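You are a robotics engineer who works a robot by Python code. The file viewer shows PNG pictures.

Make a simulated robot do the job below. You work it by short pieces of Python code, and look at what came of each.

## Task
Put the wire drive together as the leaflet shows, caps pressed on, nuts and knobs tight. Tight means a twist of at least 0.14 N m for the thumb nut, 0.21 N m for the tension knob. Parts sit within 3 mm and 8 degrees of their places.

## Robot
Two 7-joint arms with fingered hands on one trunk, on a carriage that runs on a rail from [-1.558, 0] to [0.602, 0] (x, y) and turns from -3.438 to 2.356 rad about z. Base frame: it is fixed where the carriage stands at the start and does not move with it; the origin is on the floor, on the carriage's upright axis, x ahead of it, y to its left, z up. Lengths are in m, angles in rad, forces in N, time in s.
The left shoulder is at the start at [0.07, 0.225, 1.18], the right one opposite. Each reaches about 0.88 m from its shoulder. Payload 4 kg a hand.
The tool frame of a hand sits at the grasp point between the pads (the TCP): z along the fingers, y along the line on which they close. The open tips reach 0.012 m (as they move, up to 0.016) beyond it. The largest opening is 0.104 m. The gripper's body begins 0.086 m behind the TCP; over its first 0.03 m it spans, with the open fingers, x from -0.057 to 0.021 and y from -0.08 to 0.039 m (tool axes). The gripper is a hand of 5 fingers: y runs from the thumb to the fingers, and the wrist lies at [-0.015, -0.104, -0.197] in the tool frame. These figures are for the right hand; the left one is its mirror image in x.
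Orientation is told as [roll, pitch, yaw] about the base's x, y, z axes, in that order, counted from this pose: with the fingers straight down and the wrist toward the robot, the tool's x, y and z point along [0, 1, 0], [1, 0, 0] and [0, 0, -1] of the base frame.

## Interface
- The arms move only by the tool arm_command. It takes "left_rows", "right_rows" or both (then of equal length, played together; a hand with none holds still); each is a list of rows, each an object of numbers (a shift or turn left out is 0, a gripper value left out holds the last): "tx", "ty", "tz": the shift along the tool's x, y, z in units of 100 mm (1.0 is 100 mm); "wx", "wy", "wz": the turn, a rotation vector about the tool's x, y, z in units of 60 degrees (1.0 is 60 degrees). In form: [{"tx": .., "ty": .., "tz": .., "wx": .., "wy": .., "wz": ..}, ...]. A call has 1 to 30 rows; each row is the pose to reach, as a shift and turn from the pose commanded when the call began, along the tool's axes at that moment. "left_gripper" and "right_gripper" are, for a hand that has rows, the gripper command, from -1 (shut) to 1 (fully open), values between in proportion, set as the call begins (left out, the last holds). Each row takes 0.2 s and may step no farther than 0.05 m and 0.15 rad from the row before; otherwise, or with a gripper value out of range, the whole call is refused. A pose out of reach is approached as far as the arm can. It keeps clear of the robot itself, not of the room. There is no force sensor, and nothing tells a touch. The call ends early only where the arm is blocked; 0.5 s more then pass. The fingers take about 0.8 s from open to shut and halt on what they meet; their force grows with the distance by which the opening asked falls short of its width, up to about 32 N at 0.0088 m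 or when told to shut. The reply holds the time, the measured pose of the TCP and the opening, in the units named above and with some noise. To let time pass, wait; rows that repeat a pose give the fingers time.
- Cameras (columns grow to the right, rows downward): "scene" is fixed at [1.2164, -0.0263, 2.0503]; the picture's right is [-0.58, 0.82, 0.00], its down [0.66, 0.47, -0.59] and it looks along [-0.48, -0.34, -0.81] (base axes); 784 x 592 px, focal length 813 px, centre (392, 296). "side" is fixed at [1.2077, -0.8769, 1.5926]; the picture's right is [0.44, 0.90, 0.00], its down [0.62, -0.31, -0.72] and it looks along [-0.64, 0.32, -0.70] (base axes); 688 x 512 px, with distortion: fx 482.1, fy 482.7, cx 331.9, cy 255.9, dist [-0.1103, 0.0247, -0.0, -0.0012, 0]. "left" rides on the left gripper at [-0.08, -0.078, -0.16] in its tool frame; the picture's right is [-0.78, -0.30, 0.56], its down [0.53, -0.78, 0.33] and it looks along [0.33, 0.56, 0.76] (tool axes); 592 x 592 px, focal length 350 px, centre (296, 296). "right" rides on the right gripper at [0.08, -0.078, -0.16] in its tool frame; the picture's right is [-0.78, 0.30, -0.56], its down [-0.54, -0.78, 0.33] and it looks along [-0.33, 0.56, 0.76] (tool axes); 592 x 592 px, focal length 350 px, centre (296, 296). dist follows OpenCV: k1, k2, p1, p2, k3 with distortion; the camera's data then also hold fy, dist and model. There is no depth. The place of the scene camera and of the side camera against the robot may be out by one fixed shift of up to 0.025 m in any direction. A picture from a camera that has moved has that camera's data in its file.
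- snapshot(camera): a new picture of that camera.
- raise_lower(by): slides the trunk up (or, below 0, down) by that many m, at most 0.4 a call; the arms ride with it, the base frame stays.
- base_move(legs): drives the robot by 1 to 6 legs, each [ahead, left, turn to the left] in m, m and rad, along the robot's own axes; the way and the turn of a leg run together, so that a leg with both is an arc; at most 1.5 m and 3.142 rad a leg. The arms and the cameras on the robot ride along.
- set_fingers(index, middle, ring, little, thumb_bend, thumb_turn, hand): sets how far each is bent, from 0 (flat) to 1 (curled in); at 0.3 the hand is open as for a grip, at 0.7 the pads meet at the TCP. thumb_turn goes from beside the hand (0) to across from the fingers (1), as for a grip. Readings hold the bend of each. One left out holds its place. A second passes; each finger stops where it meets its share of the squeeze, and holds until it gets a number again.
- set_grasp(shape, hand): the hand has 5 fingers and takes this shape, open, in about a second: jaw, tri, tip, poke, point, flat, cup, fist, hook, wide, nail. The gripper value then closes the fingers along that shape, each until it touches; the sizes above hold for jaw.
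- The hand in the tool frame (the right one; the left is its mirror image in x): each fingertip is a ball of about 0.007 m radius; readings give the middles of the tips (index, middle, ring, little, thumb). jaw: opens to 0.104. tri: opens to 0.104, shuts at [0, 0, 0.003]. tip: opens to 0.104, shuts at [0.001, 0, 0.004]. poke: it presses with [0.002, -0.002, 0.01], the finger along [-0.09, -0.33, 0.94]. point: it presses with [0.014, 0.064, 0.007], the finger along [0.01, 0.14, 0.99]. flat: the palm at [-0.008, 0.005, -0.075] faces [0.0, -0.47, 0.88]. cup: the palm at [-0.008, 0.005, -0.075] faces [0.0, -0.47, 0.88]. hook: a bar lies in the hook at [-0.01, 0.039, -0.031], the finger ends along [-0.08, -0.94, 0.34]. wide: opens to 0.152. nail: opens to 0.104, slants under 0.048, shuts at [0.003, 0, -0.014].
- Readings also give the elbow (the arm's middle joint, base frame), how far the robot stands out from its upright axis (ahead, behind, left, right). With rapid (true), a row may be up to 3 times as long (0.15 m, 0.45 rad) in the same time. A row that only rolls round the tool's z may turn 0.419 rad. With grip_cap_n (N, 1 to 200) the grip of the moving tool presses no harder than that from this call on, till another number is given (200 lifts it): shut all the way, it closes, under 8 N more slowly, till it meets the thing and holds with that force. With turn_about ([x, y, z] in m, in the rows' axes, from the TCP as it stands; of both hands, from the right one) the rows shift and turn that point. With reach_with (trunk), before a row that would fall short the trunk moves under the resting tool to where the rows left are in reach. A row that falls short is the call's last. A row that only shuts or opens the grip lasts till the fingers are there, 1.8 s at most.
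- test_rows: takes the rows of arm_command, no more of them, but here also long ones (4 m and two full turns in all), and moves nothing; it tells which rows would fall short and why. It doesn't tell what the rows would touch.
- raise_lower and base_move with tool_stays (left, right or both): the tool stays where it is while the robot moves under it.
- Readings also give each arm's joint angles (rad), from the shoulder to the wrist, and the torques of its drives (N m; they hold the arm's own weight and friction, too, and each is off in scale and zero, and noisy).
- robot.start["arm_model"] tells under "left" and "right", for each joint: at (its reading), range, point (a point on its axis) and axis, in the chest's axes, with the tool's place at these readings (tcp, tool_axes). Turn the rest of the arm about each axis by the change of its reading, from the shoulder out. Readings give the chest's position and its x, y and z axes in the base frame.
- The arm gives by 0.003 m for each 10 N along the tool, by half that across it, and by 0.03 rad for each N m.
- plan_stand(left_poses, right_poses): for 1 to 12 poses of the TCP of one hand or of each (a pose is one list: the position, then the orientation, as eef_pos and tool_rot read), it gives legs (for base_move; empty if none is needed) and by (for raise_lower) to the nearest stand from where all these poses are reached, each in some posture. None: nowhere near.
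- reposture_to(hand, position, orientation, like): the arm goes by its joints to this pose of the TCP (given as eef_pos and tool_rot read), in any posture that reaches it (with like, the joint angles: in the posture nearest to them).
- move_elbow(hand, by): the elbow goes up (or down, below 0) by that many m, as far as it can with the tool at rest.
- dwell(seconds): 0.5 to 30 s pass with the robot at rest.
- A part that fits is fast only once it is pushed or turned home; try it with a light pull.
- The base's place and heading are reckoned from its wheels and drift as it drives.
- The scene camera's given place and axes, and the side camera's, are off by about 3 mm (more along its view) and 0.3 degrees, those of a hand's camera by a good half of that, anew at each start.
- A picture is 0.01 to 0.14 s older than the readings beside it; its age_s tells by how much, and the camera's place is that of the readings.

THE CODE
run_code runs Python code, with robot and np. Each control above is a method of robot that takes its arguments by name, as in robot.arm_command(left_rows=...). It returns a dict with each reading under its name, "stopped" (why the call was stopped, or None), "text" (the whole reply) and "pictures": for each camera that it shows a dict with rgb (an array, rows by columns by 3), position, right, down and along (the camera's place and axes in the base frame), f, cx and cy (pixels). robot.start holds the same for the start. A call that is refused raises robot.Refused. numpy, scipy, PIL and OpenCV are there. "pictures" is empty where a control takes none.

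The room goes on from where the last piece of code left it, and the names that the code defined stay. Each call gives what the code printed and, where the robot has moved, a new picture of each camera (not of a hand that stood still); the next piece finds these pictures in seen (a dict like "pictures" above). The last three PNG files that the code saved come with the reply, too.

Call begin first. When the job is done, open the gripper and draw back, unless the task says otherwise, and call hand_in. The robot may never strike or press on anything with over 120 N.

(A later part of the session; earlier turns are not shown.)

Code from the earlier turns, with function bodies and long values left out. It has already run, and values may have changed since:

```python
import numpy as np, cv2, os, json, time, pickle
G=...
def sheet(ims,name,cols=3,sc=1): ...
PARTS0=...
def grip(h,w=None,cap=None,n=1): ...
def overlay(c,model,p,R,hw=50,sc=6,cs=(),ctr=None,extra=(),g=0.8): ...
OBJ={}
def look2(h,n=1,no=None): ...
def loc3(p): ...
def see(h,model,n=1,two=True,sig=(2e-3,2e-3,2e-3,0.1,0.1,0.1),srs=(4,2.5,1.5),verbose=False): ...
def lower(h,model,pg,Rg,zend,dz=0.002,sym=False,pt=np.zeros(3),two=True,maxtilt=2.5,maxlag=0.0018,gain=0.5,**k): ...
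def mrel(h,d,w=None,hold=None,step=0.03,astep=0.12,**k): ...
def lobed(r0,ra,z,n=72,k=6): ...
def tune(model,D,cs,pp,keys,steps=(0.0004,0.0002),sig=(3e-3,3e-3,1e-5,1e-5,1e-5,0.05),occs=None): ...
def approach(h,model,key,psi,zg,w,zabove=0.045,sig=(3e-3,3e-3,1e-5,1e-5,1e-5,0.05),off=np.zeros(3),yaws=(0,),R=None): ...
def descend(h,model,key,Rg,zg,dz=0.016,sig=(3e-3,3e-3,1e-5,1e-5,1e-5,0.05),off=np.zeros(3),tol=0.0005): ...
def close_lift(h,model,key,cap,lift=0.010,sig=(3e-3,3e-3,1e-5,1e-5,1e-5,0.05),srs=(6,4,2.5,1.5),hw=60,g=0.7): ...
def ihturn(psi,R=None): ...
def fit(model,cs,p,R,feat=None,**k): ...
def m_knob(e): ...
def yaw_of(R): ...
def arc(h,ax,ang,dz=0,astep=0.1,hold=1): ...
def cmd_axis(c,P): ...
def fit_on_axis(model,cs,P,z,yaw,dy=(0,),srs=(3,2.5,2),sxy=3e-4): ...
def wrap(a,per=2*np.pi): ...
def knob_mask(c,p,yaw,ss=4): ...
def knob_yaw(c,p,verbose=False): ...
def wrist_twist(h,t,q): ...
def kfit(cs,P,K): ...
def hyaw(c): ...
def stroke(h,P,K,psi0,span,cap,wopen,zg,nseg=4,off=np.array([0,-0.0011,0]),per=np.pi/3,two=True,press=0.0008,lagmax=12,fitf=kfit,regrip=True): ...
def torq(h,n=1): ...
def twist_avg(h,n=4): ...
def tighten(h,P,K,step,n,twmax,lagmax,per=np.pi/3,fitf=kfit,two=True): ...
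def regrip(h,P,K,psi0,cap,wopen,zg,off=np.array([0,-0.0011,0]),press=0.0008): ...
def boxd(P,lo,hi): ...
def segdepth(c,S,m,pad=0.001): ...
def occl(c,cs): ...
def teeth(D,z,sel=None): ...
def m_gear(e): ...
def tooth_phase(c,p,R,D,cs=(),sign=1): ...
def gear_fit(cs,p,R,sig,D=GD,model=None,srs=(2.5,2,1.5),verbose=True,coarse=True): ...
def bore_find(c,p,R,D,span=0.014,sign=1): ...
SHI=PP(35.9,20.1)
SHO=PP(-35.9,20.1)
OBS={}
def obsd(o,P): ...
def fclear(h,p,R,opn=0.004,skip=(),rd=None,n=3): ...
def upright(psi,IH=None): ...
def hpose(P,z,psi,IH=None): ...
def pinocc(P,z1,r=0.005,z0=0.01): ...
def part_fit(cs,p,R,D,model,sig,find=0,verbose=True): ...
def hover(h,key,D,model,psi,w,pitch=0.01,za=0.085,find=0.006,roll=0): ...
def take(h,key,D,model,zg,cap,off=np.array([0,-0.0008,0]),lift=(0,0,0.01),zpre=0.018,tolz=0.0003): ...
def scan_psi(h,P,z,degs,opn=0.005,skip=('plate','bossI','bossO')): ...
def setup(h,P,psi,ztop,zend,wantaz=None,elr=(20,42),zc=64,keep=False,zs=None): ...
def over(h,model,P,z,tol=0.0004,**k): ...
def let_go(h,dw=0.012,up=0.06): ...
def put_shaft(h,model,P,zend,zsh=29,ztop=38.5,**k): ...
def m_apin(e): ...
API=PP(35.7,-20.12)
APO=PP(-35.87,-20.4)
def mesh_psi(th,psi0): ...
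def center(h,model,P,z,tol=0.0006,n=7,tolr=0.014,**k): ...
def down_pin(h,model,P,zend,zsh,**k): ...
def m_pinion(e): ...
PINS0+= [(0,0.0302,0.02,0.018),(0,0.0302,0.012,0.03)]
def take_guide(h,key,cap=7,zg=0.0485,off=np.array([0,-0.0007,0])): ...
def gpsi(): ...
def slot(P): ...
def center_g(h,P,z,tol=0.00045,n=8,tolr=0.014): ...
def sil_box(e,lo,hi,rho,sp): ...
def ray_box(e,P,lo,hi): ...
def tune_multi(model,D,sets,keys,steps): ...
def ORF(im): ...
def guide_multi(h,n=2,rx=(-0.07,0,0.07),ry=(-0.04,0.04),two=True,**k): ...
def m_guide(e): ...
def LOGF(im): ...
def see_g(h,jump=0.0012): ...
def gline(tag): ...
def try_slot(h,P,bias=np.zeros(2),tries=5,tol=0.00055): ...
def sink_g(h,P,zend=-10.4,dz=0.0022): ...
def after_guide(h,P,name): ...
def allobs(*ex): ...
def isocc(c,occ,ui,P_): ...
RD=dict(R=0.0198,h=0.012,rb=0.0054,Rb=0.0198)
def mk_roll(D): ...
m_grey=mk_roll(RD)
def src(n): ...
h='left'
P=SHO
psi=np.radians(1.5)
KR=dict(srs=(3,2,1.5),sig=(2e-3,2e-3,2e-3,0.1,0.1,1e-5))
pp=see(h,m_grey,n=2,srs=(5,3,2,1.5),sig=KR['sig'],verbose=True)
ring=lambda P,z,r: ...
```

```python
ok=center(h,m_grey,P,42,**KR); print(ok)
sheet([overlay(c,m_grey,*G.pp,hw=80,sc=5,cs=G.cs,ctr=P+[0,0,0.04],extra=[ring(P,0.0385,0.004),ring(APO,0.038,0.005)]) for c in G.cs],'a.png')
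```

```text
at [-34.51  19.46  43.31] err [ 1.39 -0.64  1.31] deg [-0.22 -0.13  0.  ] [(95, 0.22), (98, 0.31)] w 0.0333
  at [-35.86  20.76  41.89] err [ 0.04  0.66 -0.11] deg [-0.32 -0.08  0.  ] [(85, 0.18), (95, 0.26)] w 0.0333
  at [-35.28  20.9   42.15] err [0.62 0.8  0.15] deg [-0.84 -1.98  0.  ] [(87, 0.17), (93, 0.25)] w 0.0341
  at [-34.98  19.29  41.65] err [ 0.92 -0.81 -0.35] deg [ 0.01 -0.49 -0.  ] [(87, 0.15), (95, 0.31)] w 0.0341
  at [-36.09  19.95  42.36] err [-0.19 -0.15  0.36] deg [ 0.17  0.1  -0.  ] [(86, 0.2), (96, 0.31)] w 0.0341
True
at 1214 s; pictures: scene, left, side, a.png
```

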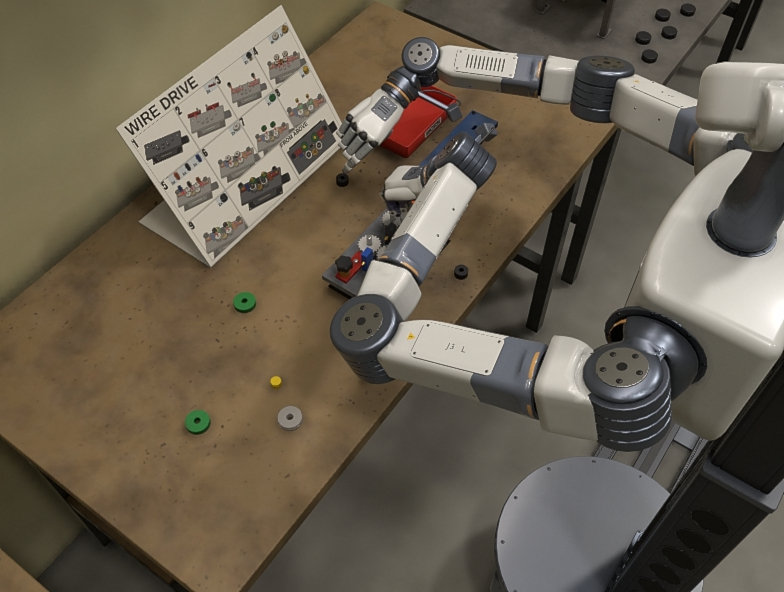

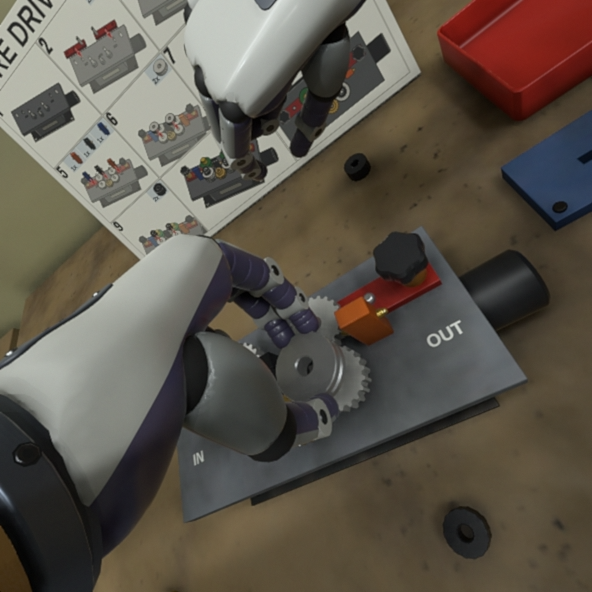

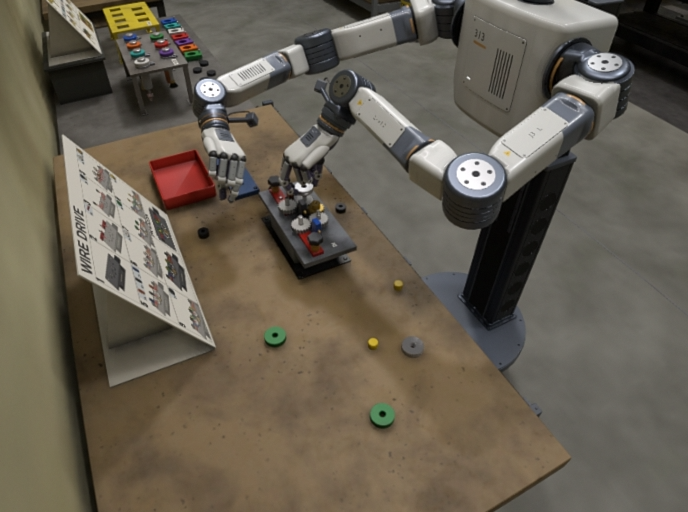

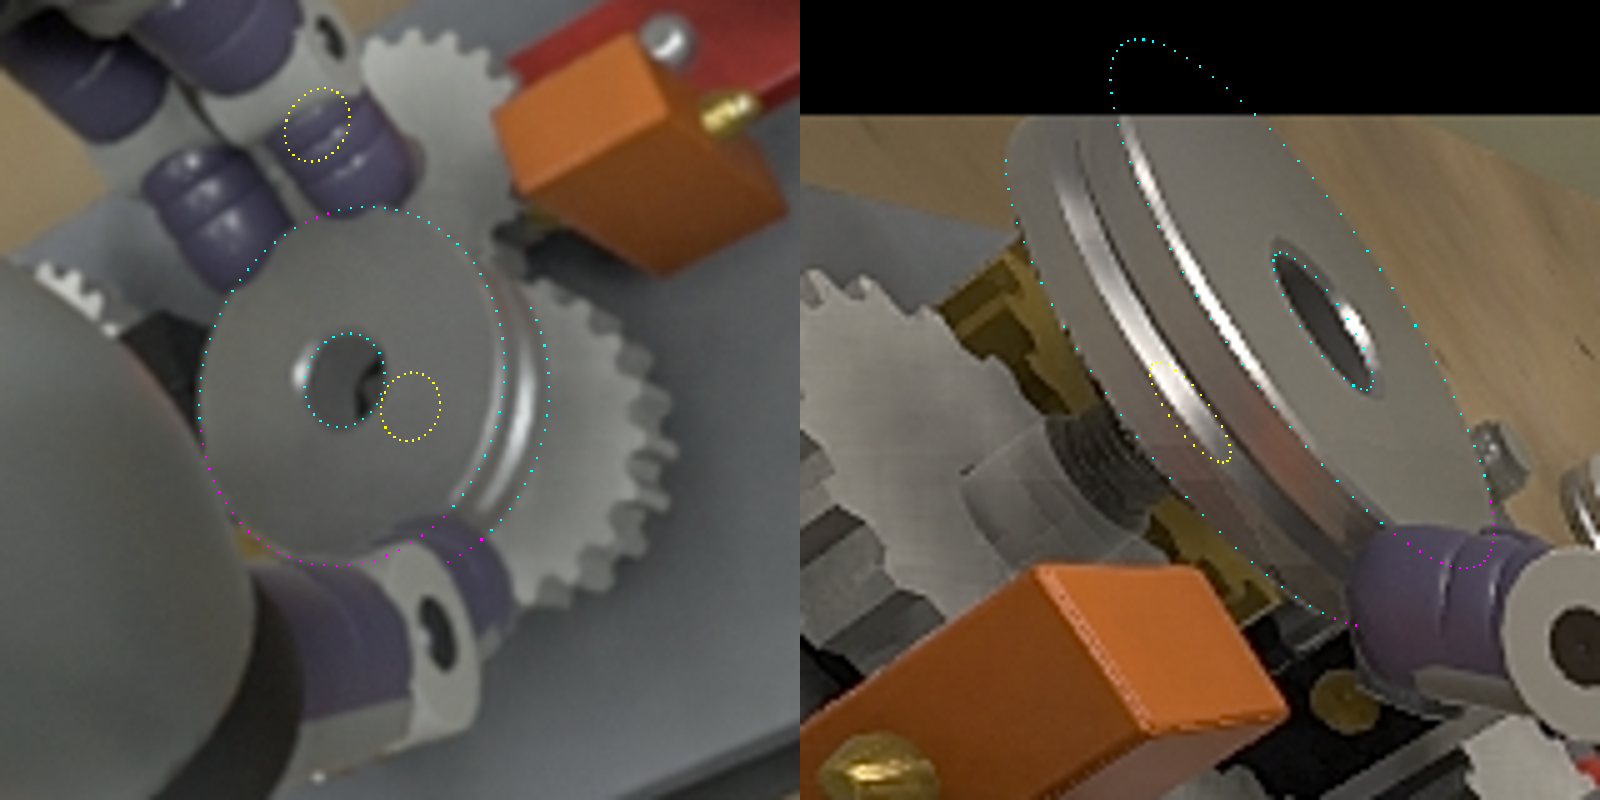

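```python
r=lower(h,m_grey,P,np.eye(3),30.5,dz=0.0039,sym=True,maxlag=0.0018,gain=0.5,**KR); print(r)
if r=='down':
    r=lower(h,m_grey,P,np.eye(3),24.5,dz=0.002,sym=True,maxlag=0.0018,gain=0.4,maxtilt=3,**KR); print(r)
sheet([overlay(c,m_grey,*G.pp,hw=80,sc=5,cs=G.cs,ctr=P+[0,-0.008,0.035],extra=[ring(P,0.0385,0.004),ring(APO,0.038,0.005)]) for c in G.cs],'a.png')
```

```text
at [-35.11  20.21  38.91] lag 0.45 deg [ 0.8  -1.98 -0.  ] [(87, 0.14), (93, 0.3)] w 0.0329 F [-0.3 -0.8 -1.5]
  at [-36.06  20.79  34.66] lag 0.10 deg [ 0.91 -1.86 -0.  ] [(86, 0.25), (89, 0.23)] w 0.0327 F [-0.  -0.6  0.5]
  at [-35.93  20.04  30.79] lag 0.13 deg [ 1.08 -1.92 -0.  ] [(85, 0.21), (95, 0.2)] w 0.0327 F [0.7 0.5 1. ]
  at [-36.03  20.08  30.65] lag 0.15 deg [ 1.12 -1.9  -0.  ] [(85, 0.2), (94, 0.23)] w 0.0327 F [-0.2 -1.4 -1.4]
down
  at [-35.8   19.92  28.88] lag 0.23 deg [ 1.24 -1.98 -0.  ] [(84, 0.21), (90, 0.23)] w 0.0327 F [-0.1 -0.1 -0.7]
  at [-35.87  19.96  25.99] lag -0.66 deg [ 1.13 -2.   -0.  ] [(75, 0.21), (83, 0.18)] w 0.0331 F [ 0.  -0.   0.5]
  at [-35.91  20.    24.62] lag -0.03 deg [ 1.45 -1.23 -0.  ] [(64, 0.22), (83, 0.15)] w 0.0327 F [-0.   0.1  0.9]
  at [-35.9   20.    24.32] lag -0.18 deg [ 1.48 -0.87 -0.  ] [(66, 0.23), (82, 0.18)] w 0.0327 F [0.4 1.  1.2]
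down
at 1219 s; pictures: scene, left, side, a.png
```

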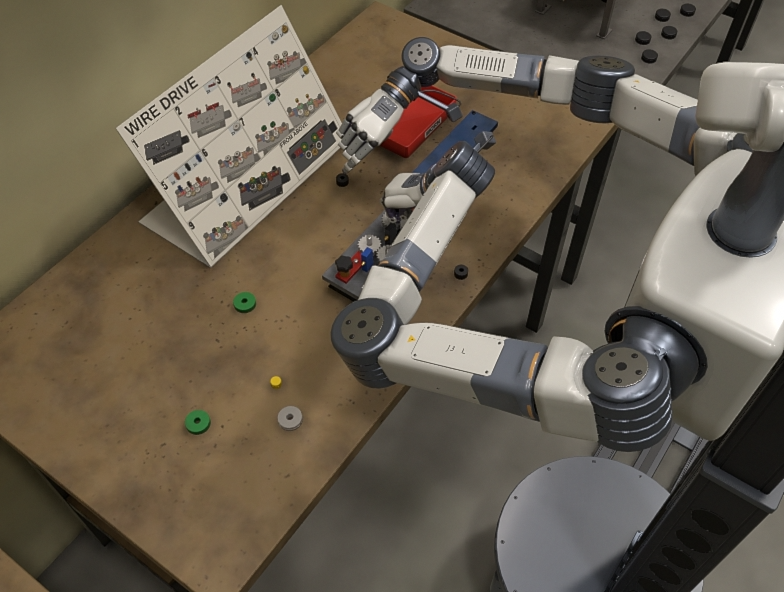

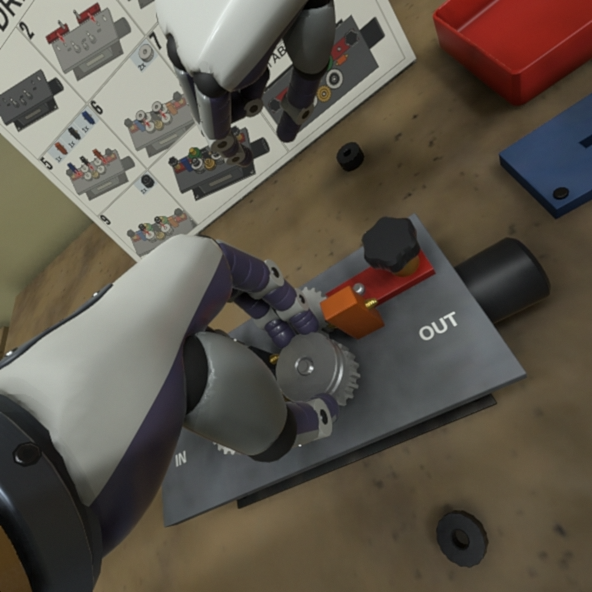

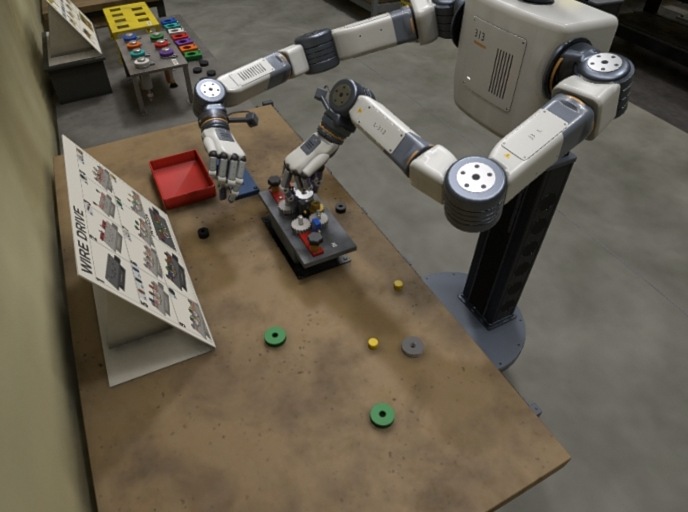

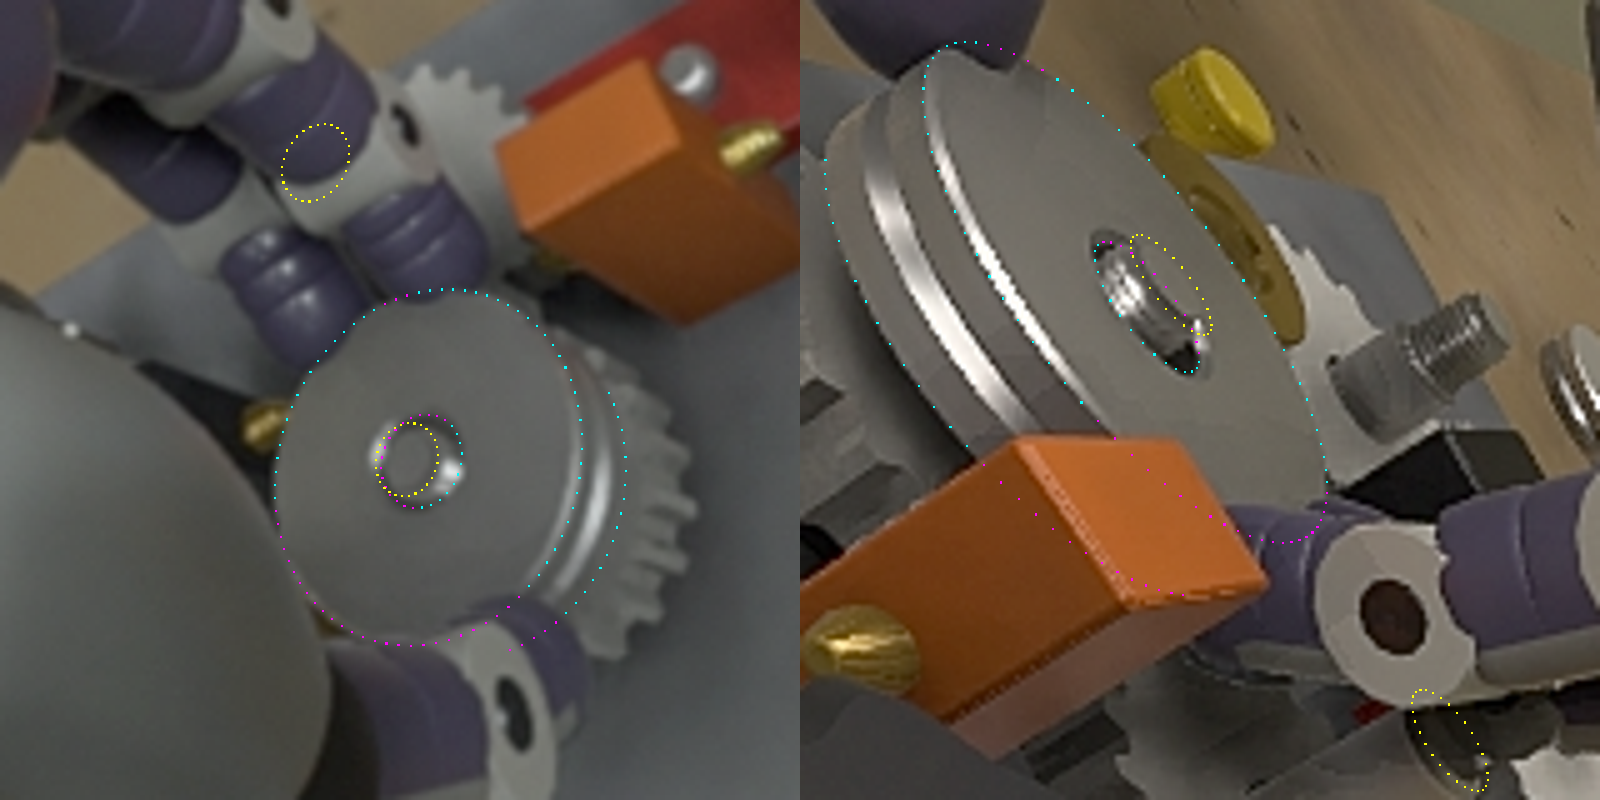

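```python
grip(h,G.last[h+'_gripper_width']+0.008); print(G.last[h+'_gripper_width'],np.array(G.last[h+'_fingertips'])[[0,1,4]].round(4))
cs=list(look2(h,1))
sheet([overlay(c,m_grey,P+[0,0,0.0176],np.eye(3),hw=80,sc=5,cs=cs,ctr=P+[0,-0.008,0.035]) for c in cs],'a.png')
```

```text
0.0407 [[-0.008   0.0269  0.0042]
 [ 0.0097  0.0264  0.0031]
 [ 0.     -0.0291  0.0037]]
at 1220 s; pictures: scene, left, side, a.png
```

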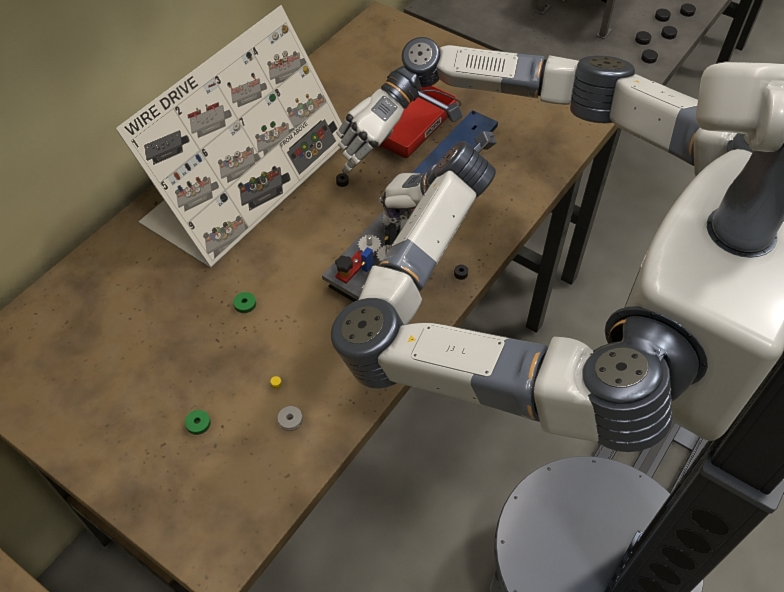

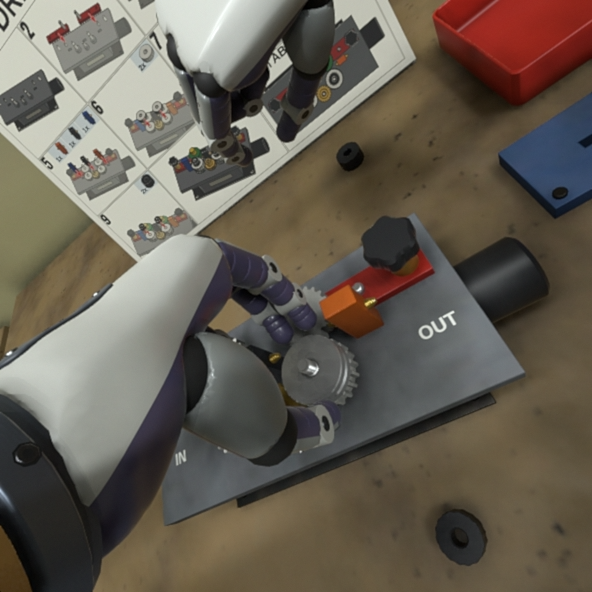

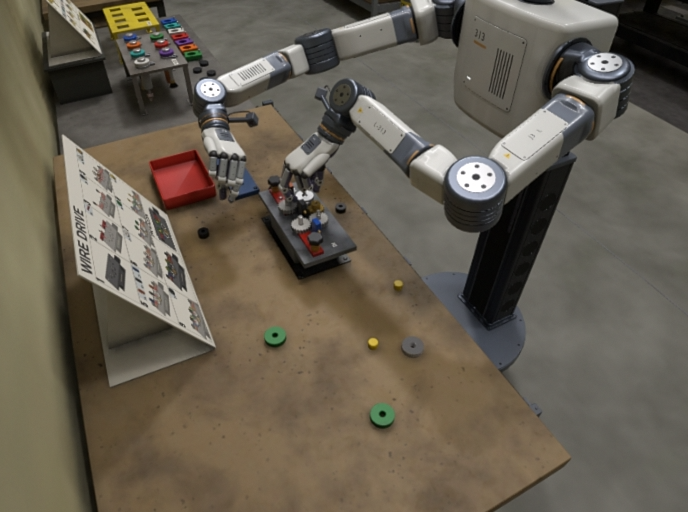

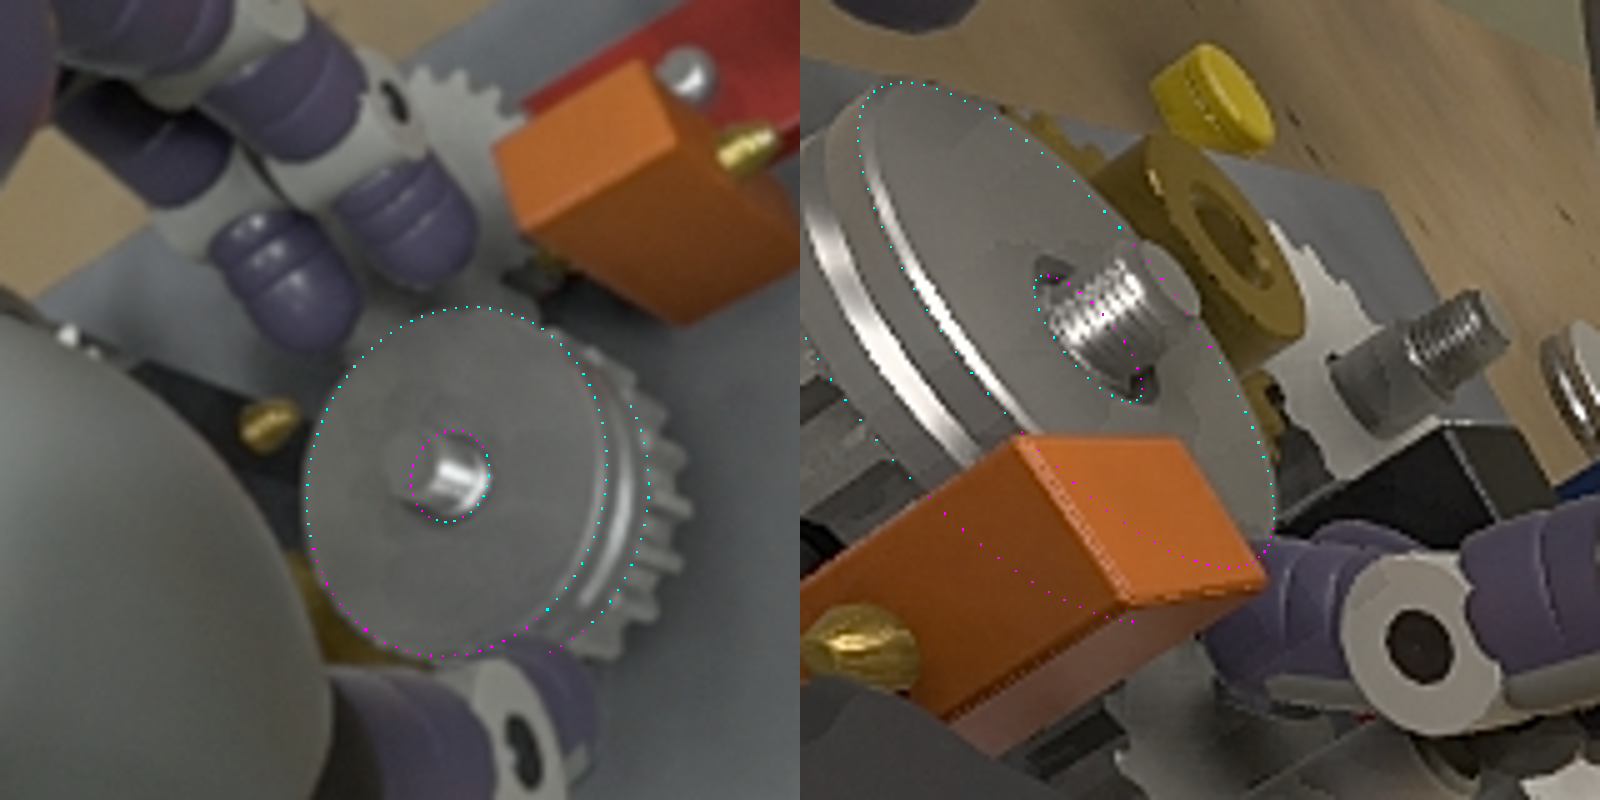

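```python
mrel(h,[0,0,0.06],step=0.012)
cs=list(look2(h,2)); pp=fit(m_grey,cs,P+[0,0,0.0176],np.eye(3),sig=(1e-3,1e-3,2e-3,0.03,0.03,1e-5),srs=(3,2,1.5)); print('seated',loc3(pp[0]))
OBS['rSO']=('c',-35.9,20.1,19.9,17.6,29.2); PINS0.append((-0.036,0.02,0.023,0.030))
G.occS=[];G.occO=[]
print({k:np.round(v,4) for k,v in PARTS0.items()},list(OBJ))
hover(h,'greyA',RD,m_grey,0.1,0.047)
sheet([overlay(G.cs[0],m_grey,*OBJ['greyA'],hw=60,sc=5)],'a.png')
```

```text
fit p [ 0.4165 -0.5503  0.9309] rv deg [ 0.2  -1.12 -0.  ] n/med [(86, 0.28), (79, 0.19)]
seated [-35.49  20.23  18.07]
{'gearA': array([ 0.926 , -0.454 ,  0.8507]), 'gearB': array([ 0.975 , -0.566 ,  0.8507]), 'gearC': array([ 0.6012, -0.4932,  0.8507]), 'gearD': array([ 0.5557, -0.7291,  0.8507]), 'greenA': array([ 0.9022, -0.6339,  0.8507]), 'greenB': array([ 0.6782, -0.7284,  0.8507]), 'greyA': array([ 0.8098, -0.5156,  0.8507]), 'greyB': array([ 0.6642, -0.6325,  0.8507]), 'capA': array([ 0.6698, -0.4596,  0.8507]), 'capB': array([ 0.772 , -0.5772,  0.8507]), 'brass': array([ 0.4899, -0.4645,  0.8507]), 'nutA': array([ 0.3968, -0.4512,  0.8507]), 'nutB': array([ 0.3387, -0.7718,  0.8507]), 'knobA': array([ 0.4801, -0.727 ,  0.8507]), 'knobB': array([ 0.387 , -0.6521,  0.8507]), 'blue': array([ 0.177 , -0.552 ,  0.8507]), 'orange': array([ 0.2568, -0.5009,  0.8507]), 'black': array([ 0.296 , -0.44  ,  0.8507])} ['armA', 'armB', 'greenA', 'armI', 'armO', 'knobA', 'knobB', 'gearD', 'gearC', 'gearB', 'gearA', 'brass', 'blue', 'orange', 'black', 'greyB']
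fit p [ 0.8094 -0.5152  0.8507] rv deg [-0. -0.  0.] n/med [(126, 0.17)]
moved by [-0.4  0.4  0. ] n 156
at 1226 s; pictures: scene, left, side, a.png
```

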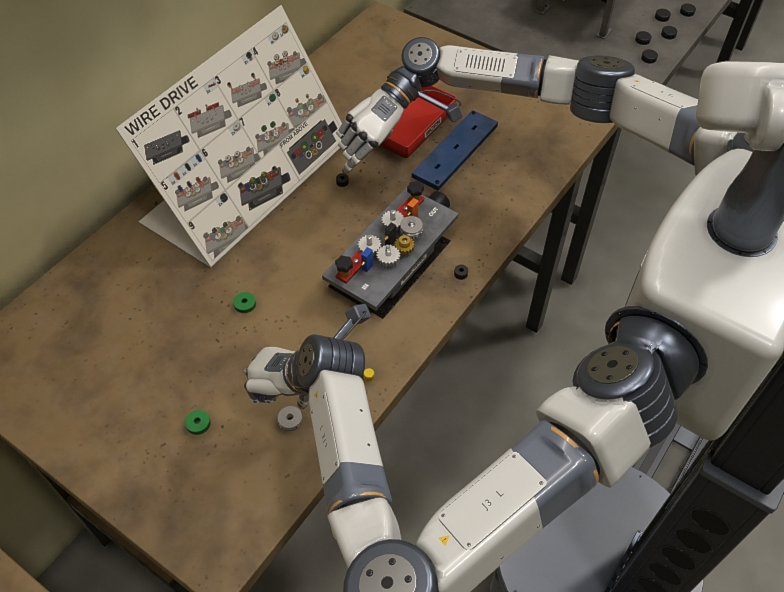

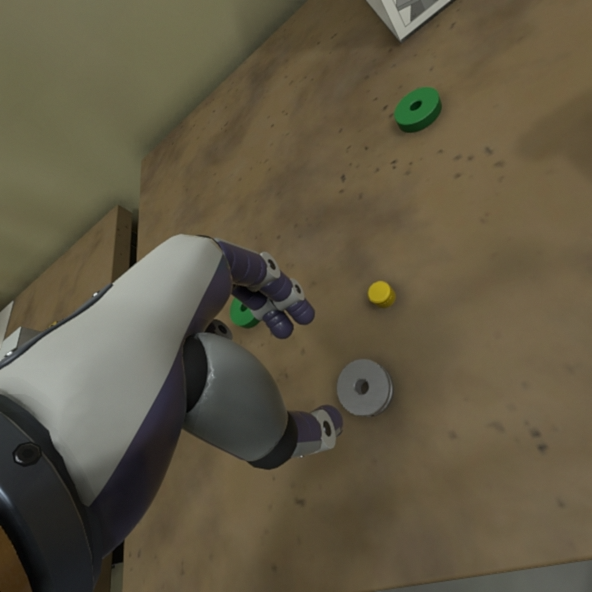

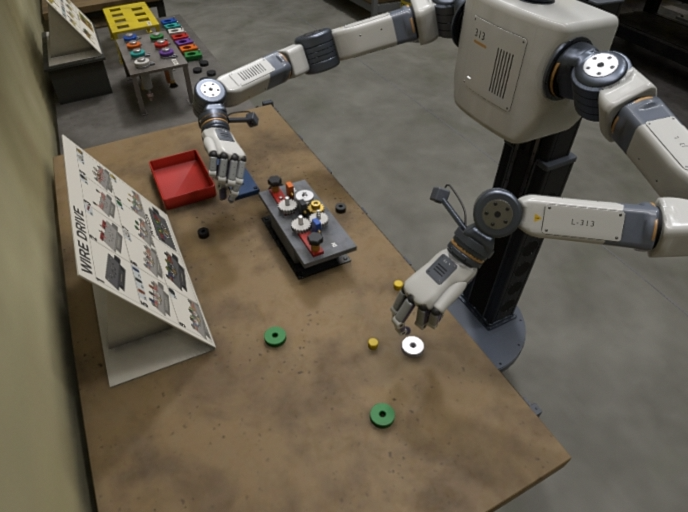

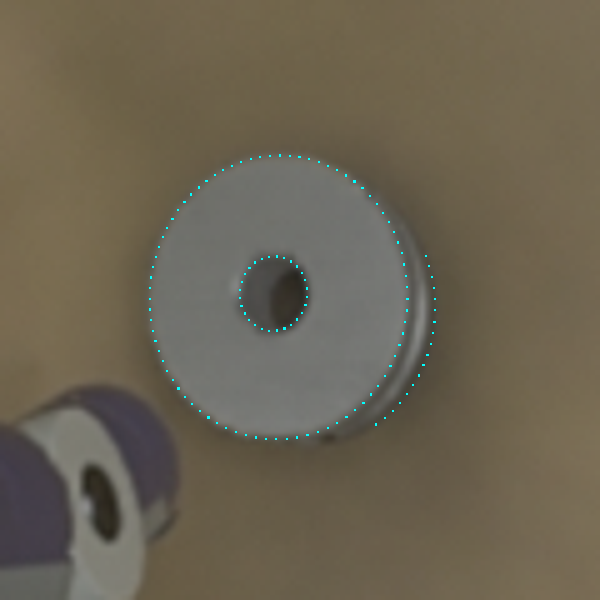

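```python
take(h,'greyA',RD,m_grey,0.0131,7)
```

```text
servo left it 2 err mm [0.25 0.17 0.64] mrad [-3.8 -0.7 -0.6]
fit p [ 0.8093 -0.5152  0.8507] rv deg [-0. -0. -0.] n/med [(111, 0.27)]
servo left it 4 err mm [0.53 0.52 0.66] mrad [-4.4 -0.4 -0.4]
fit p [ 0.8088 -0.5164  0.8507] rv deg [-0. -0. -0.] n/med [(77, 0.29)]
shut 0.0339 in hand [-0.31 -0.06 13.56] [8.8 9.7 9.8]
fit p [ 0.8091 -0.515   0.8603] rv deg [ 0.64 -0.82 -0.04] n/med [(96, 0.18)]
lifted 9.6 0.0339 in hand [-0.2  -0.37 13.18]
at 1236 s; pictures: scene, left, side, a.png
```

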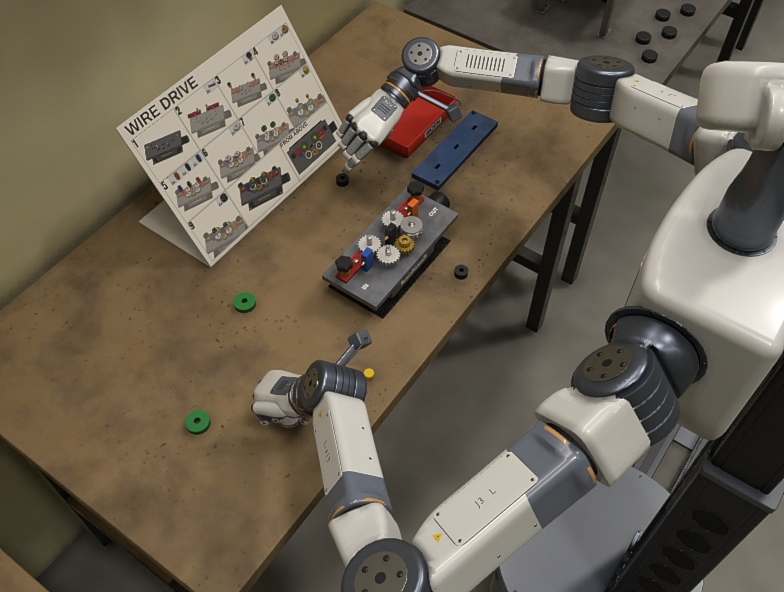

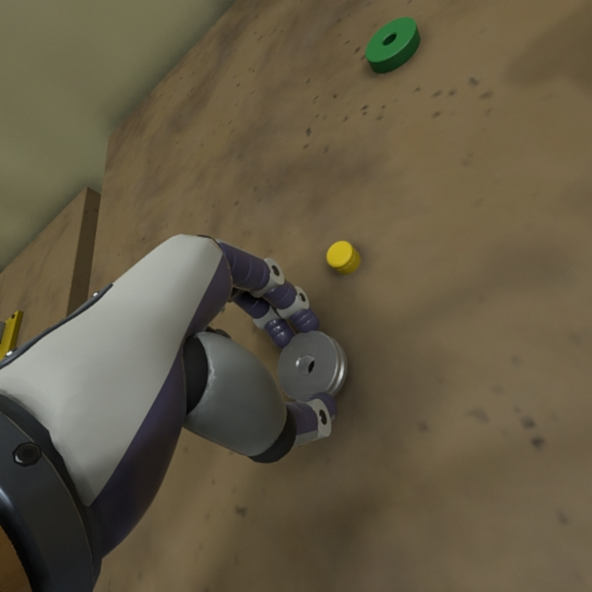

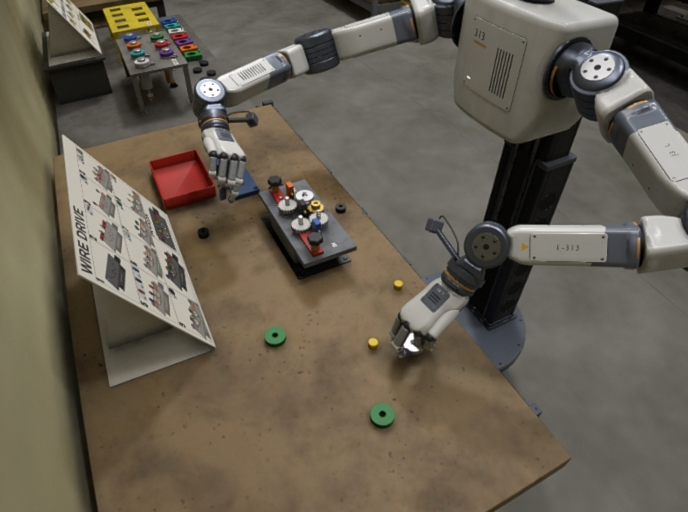

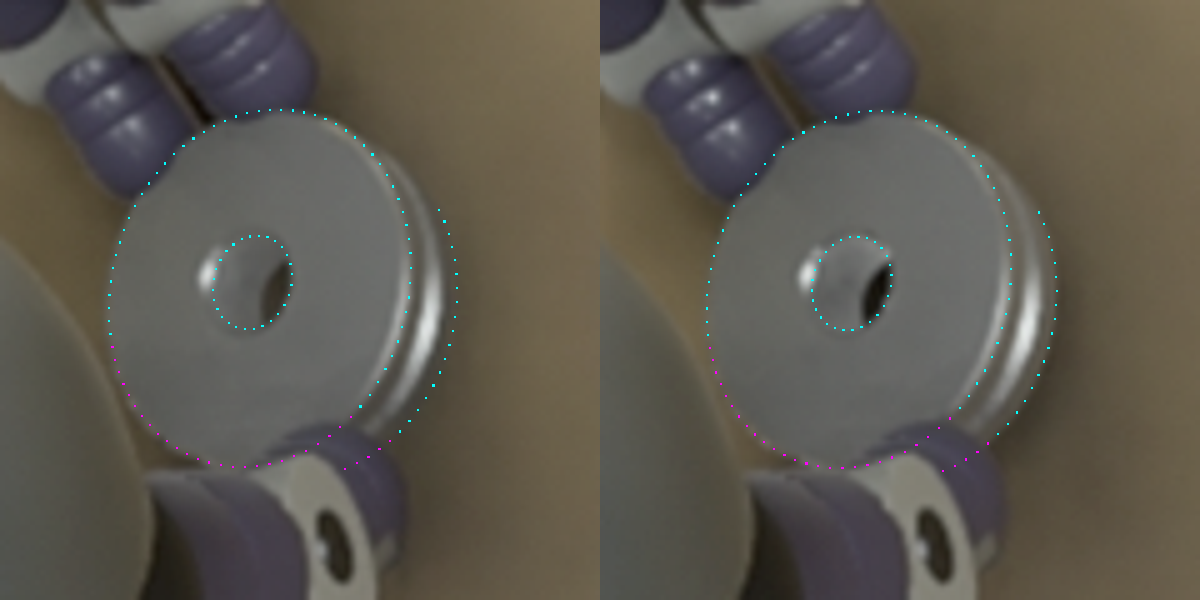

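```python
mrel(h,[0,0,0.125],step=0.014)
P=SHI; psi=np.radians(1.0)
setup(h,P,psi,38.5,25,elr=(30,48),zc=64)
G.occS=pinocc(P,0.0385); G.occO=allobs('shaftI','gSI')
pp=see(h,m_grey,n=2,srs=(5,3,2,1.5),sig=KR['sig'],verbose=True); print(loc3(pp[0]),(G.IH[0]*1000).round(2))
if G.fitq[0][1]<0.5 and np.linalg.norm((pp[0]-P)[:2])<0.005:
    ok=center(h,m_grey,P,42,**KR); print(ok)
sheet([overlay(c,m_grey,*G.pp,hw=80,sc=5,cs=G.cs,ctr=P+[0,0,0.04],extra=[ring(P,0.0385,0.004),ring(API,0.038,0.005),ring(SHO,0.0385,0.004)]) for c in G.cs],'a.png')
```

```text
obs score 1.53 dist 0.233 el 31 az -163 ang 50 blk 0.00 [ 88. 112.] [ 0.4065 -0.6972  0.9342] [ 1.33  0.26 -1.39  0.59  2.25 -1.17 -1.38]
fit p [ 0.4874 -0.5513  0.9783] rv deg [-0.7  -0.06 -4.42] n/med [(95, 0.21), (91, 0.34)]
[35.39 19.16 65.52] [-0.06 -0.44 13.87]
  at [36.61 19.82 42.75] err [ 0.71 -0.28  0.75] deg [-0.48 -0.1   0.  ] [(90, 0.21), (107, 0.25)] w 0.032
  at [35.86 19.79 41.99] err [-0.04 -0.31 -0.01] deg [-0.54 -0.16  0.  ] [(91, 0.18), (103, 0.24)] w 0.032
True
at 1246 s; pictures: scene, right, left, side, a.png
```

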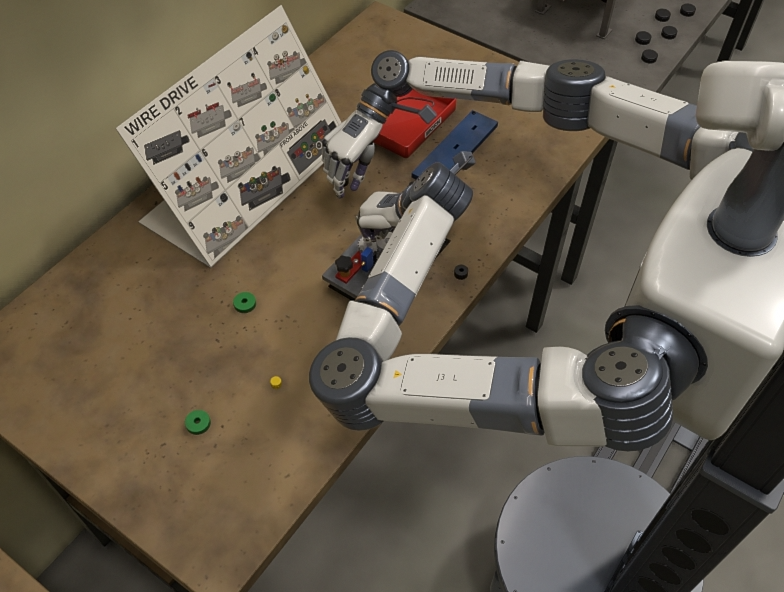

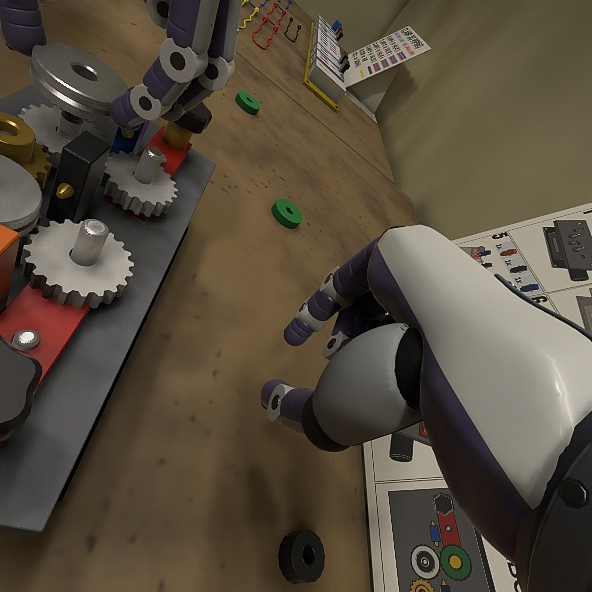

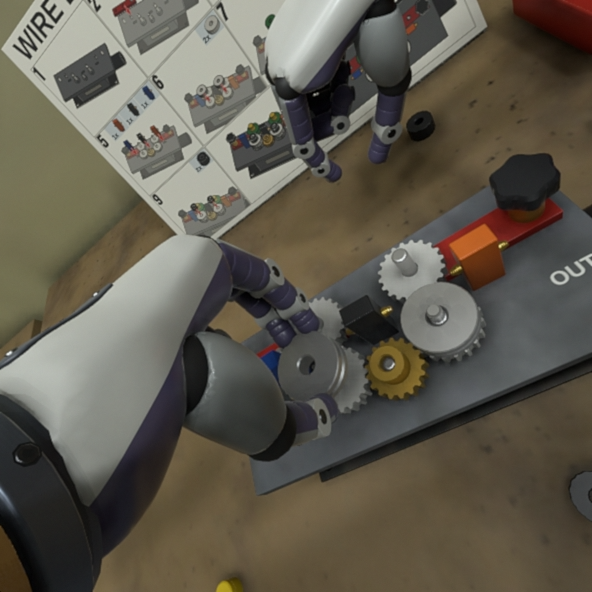

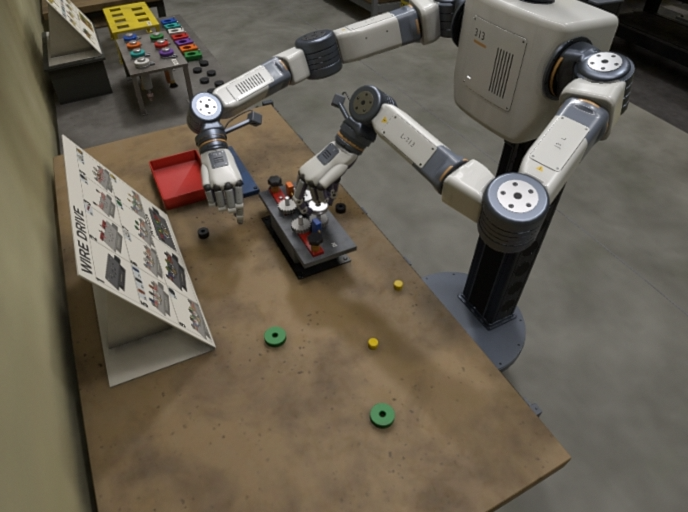

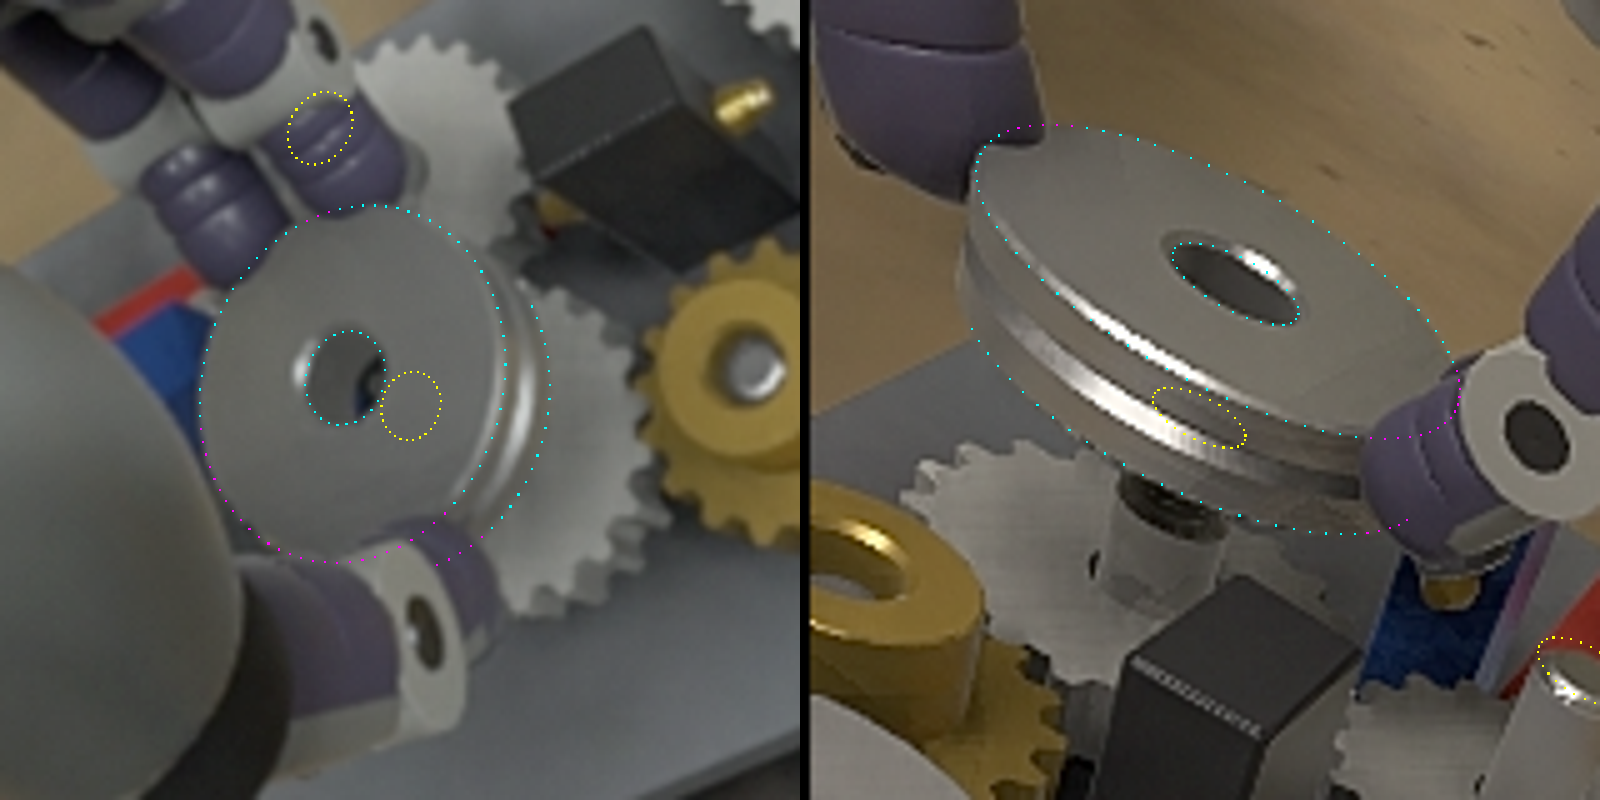

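```python
r=lower(h,m_grey,P,np.eye(3),30.5,dz=0.0039,sym=True,maxlag=0.0018,gain=0.5,**KR); print(r)
if r=='down':
    r=lower(h,m_grey,P,np.eye(3),24.8,dz=0.002,sym=True,maxlag=0.0018,gain=0.4,maxtilt=3,**KR); print(r)
if r=='down':
    grip(h,0.041); mrel(h,[0,0,0.06],step=0.012)
    cs=list(look2(h,2)); pp=fit(m_grey,cs,P+[0,0,0.0176],np.eye(3),sig=(1e-3,1e-3,2e-3,0.03,0.03,1e-5),srs=(3,2,1.5)); print('seated',loc3(pp[0])); G.cs=cs; G.pp=pp
sheet([overlay(c,m_grey,*G.pp,hw=80,sc=5,cs=G.cs,ctr=P+[0,-0.008,0.035],extra=[ring(P,0.0385,0.004),ring(API,0.038,0.005)]) for c in G.cs],'a.png')
```

```text
at [35.97 20.21 37.94] lag -0.14 deg [-0.62 -0.05  0.  ] [(85, 0.17), (109, 0.24)] w 0.032 F [-0.5  0.4  0.6]
  at [35.54 19.72 33.48] lag -0.71 deg [-0.39 -0.18  0.  ] [(82, 0.19), (104, 0.18)] w 0.032 F [-0.7  0.2  0.3]
  at [35.61 20.29 30.65] lag 0.15 deg [-0.36  0.46 -0.  ] [(85, 0.25), (97, 0.22)] w 0.0319 F [-0.8 -0.7 -1.3]
down
  at [35.86 20.08 28.59] lag -0.05 deg [-0.3   0.54 -0.  ] [(90, 0.16), (89, 0.22)] w 0.0318 F [0.4 1.6 1.8]
  at [35.79 20.02 27.34] lag 0.69 deg [-0.25  0.45 -0.  ] [(85, 0.25), (78, 0.21)] w 0.0318 F [-0.2 -0.2  0.1]
  at [36.25 19.86 25.81] lag 1.01 deg [-0.85 -0.63  0.  ] [(85, 0.21), (69, 0.17)] w 0.0324 F [-0.1 -0.4 -0.1]
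down
fit p [ 0.488  -0.5507  0.9306] rv deg [ 0.1  -1.15 -0.  ] n/med [(95, 0.28), (66, 0.18)]
seated [35.99 19.79 17.84]
at 1252 s; pictures: scene, left, side, a.png
```

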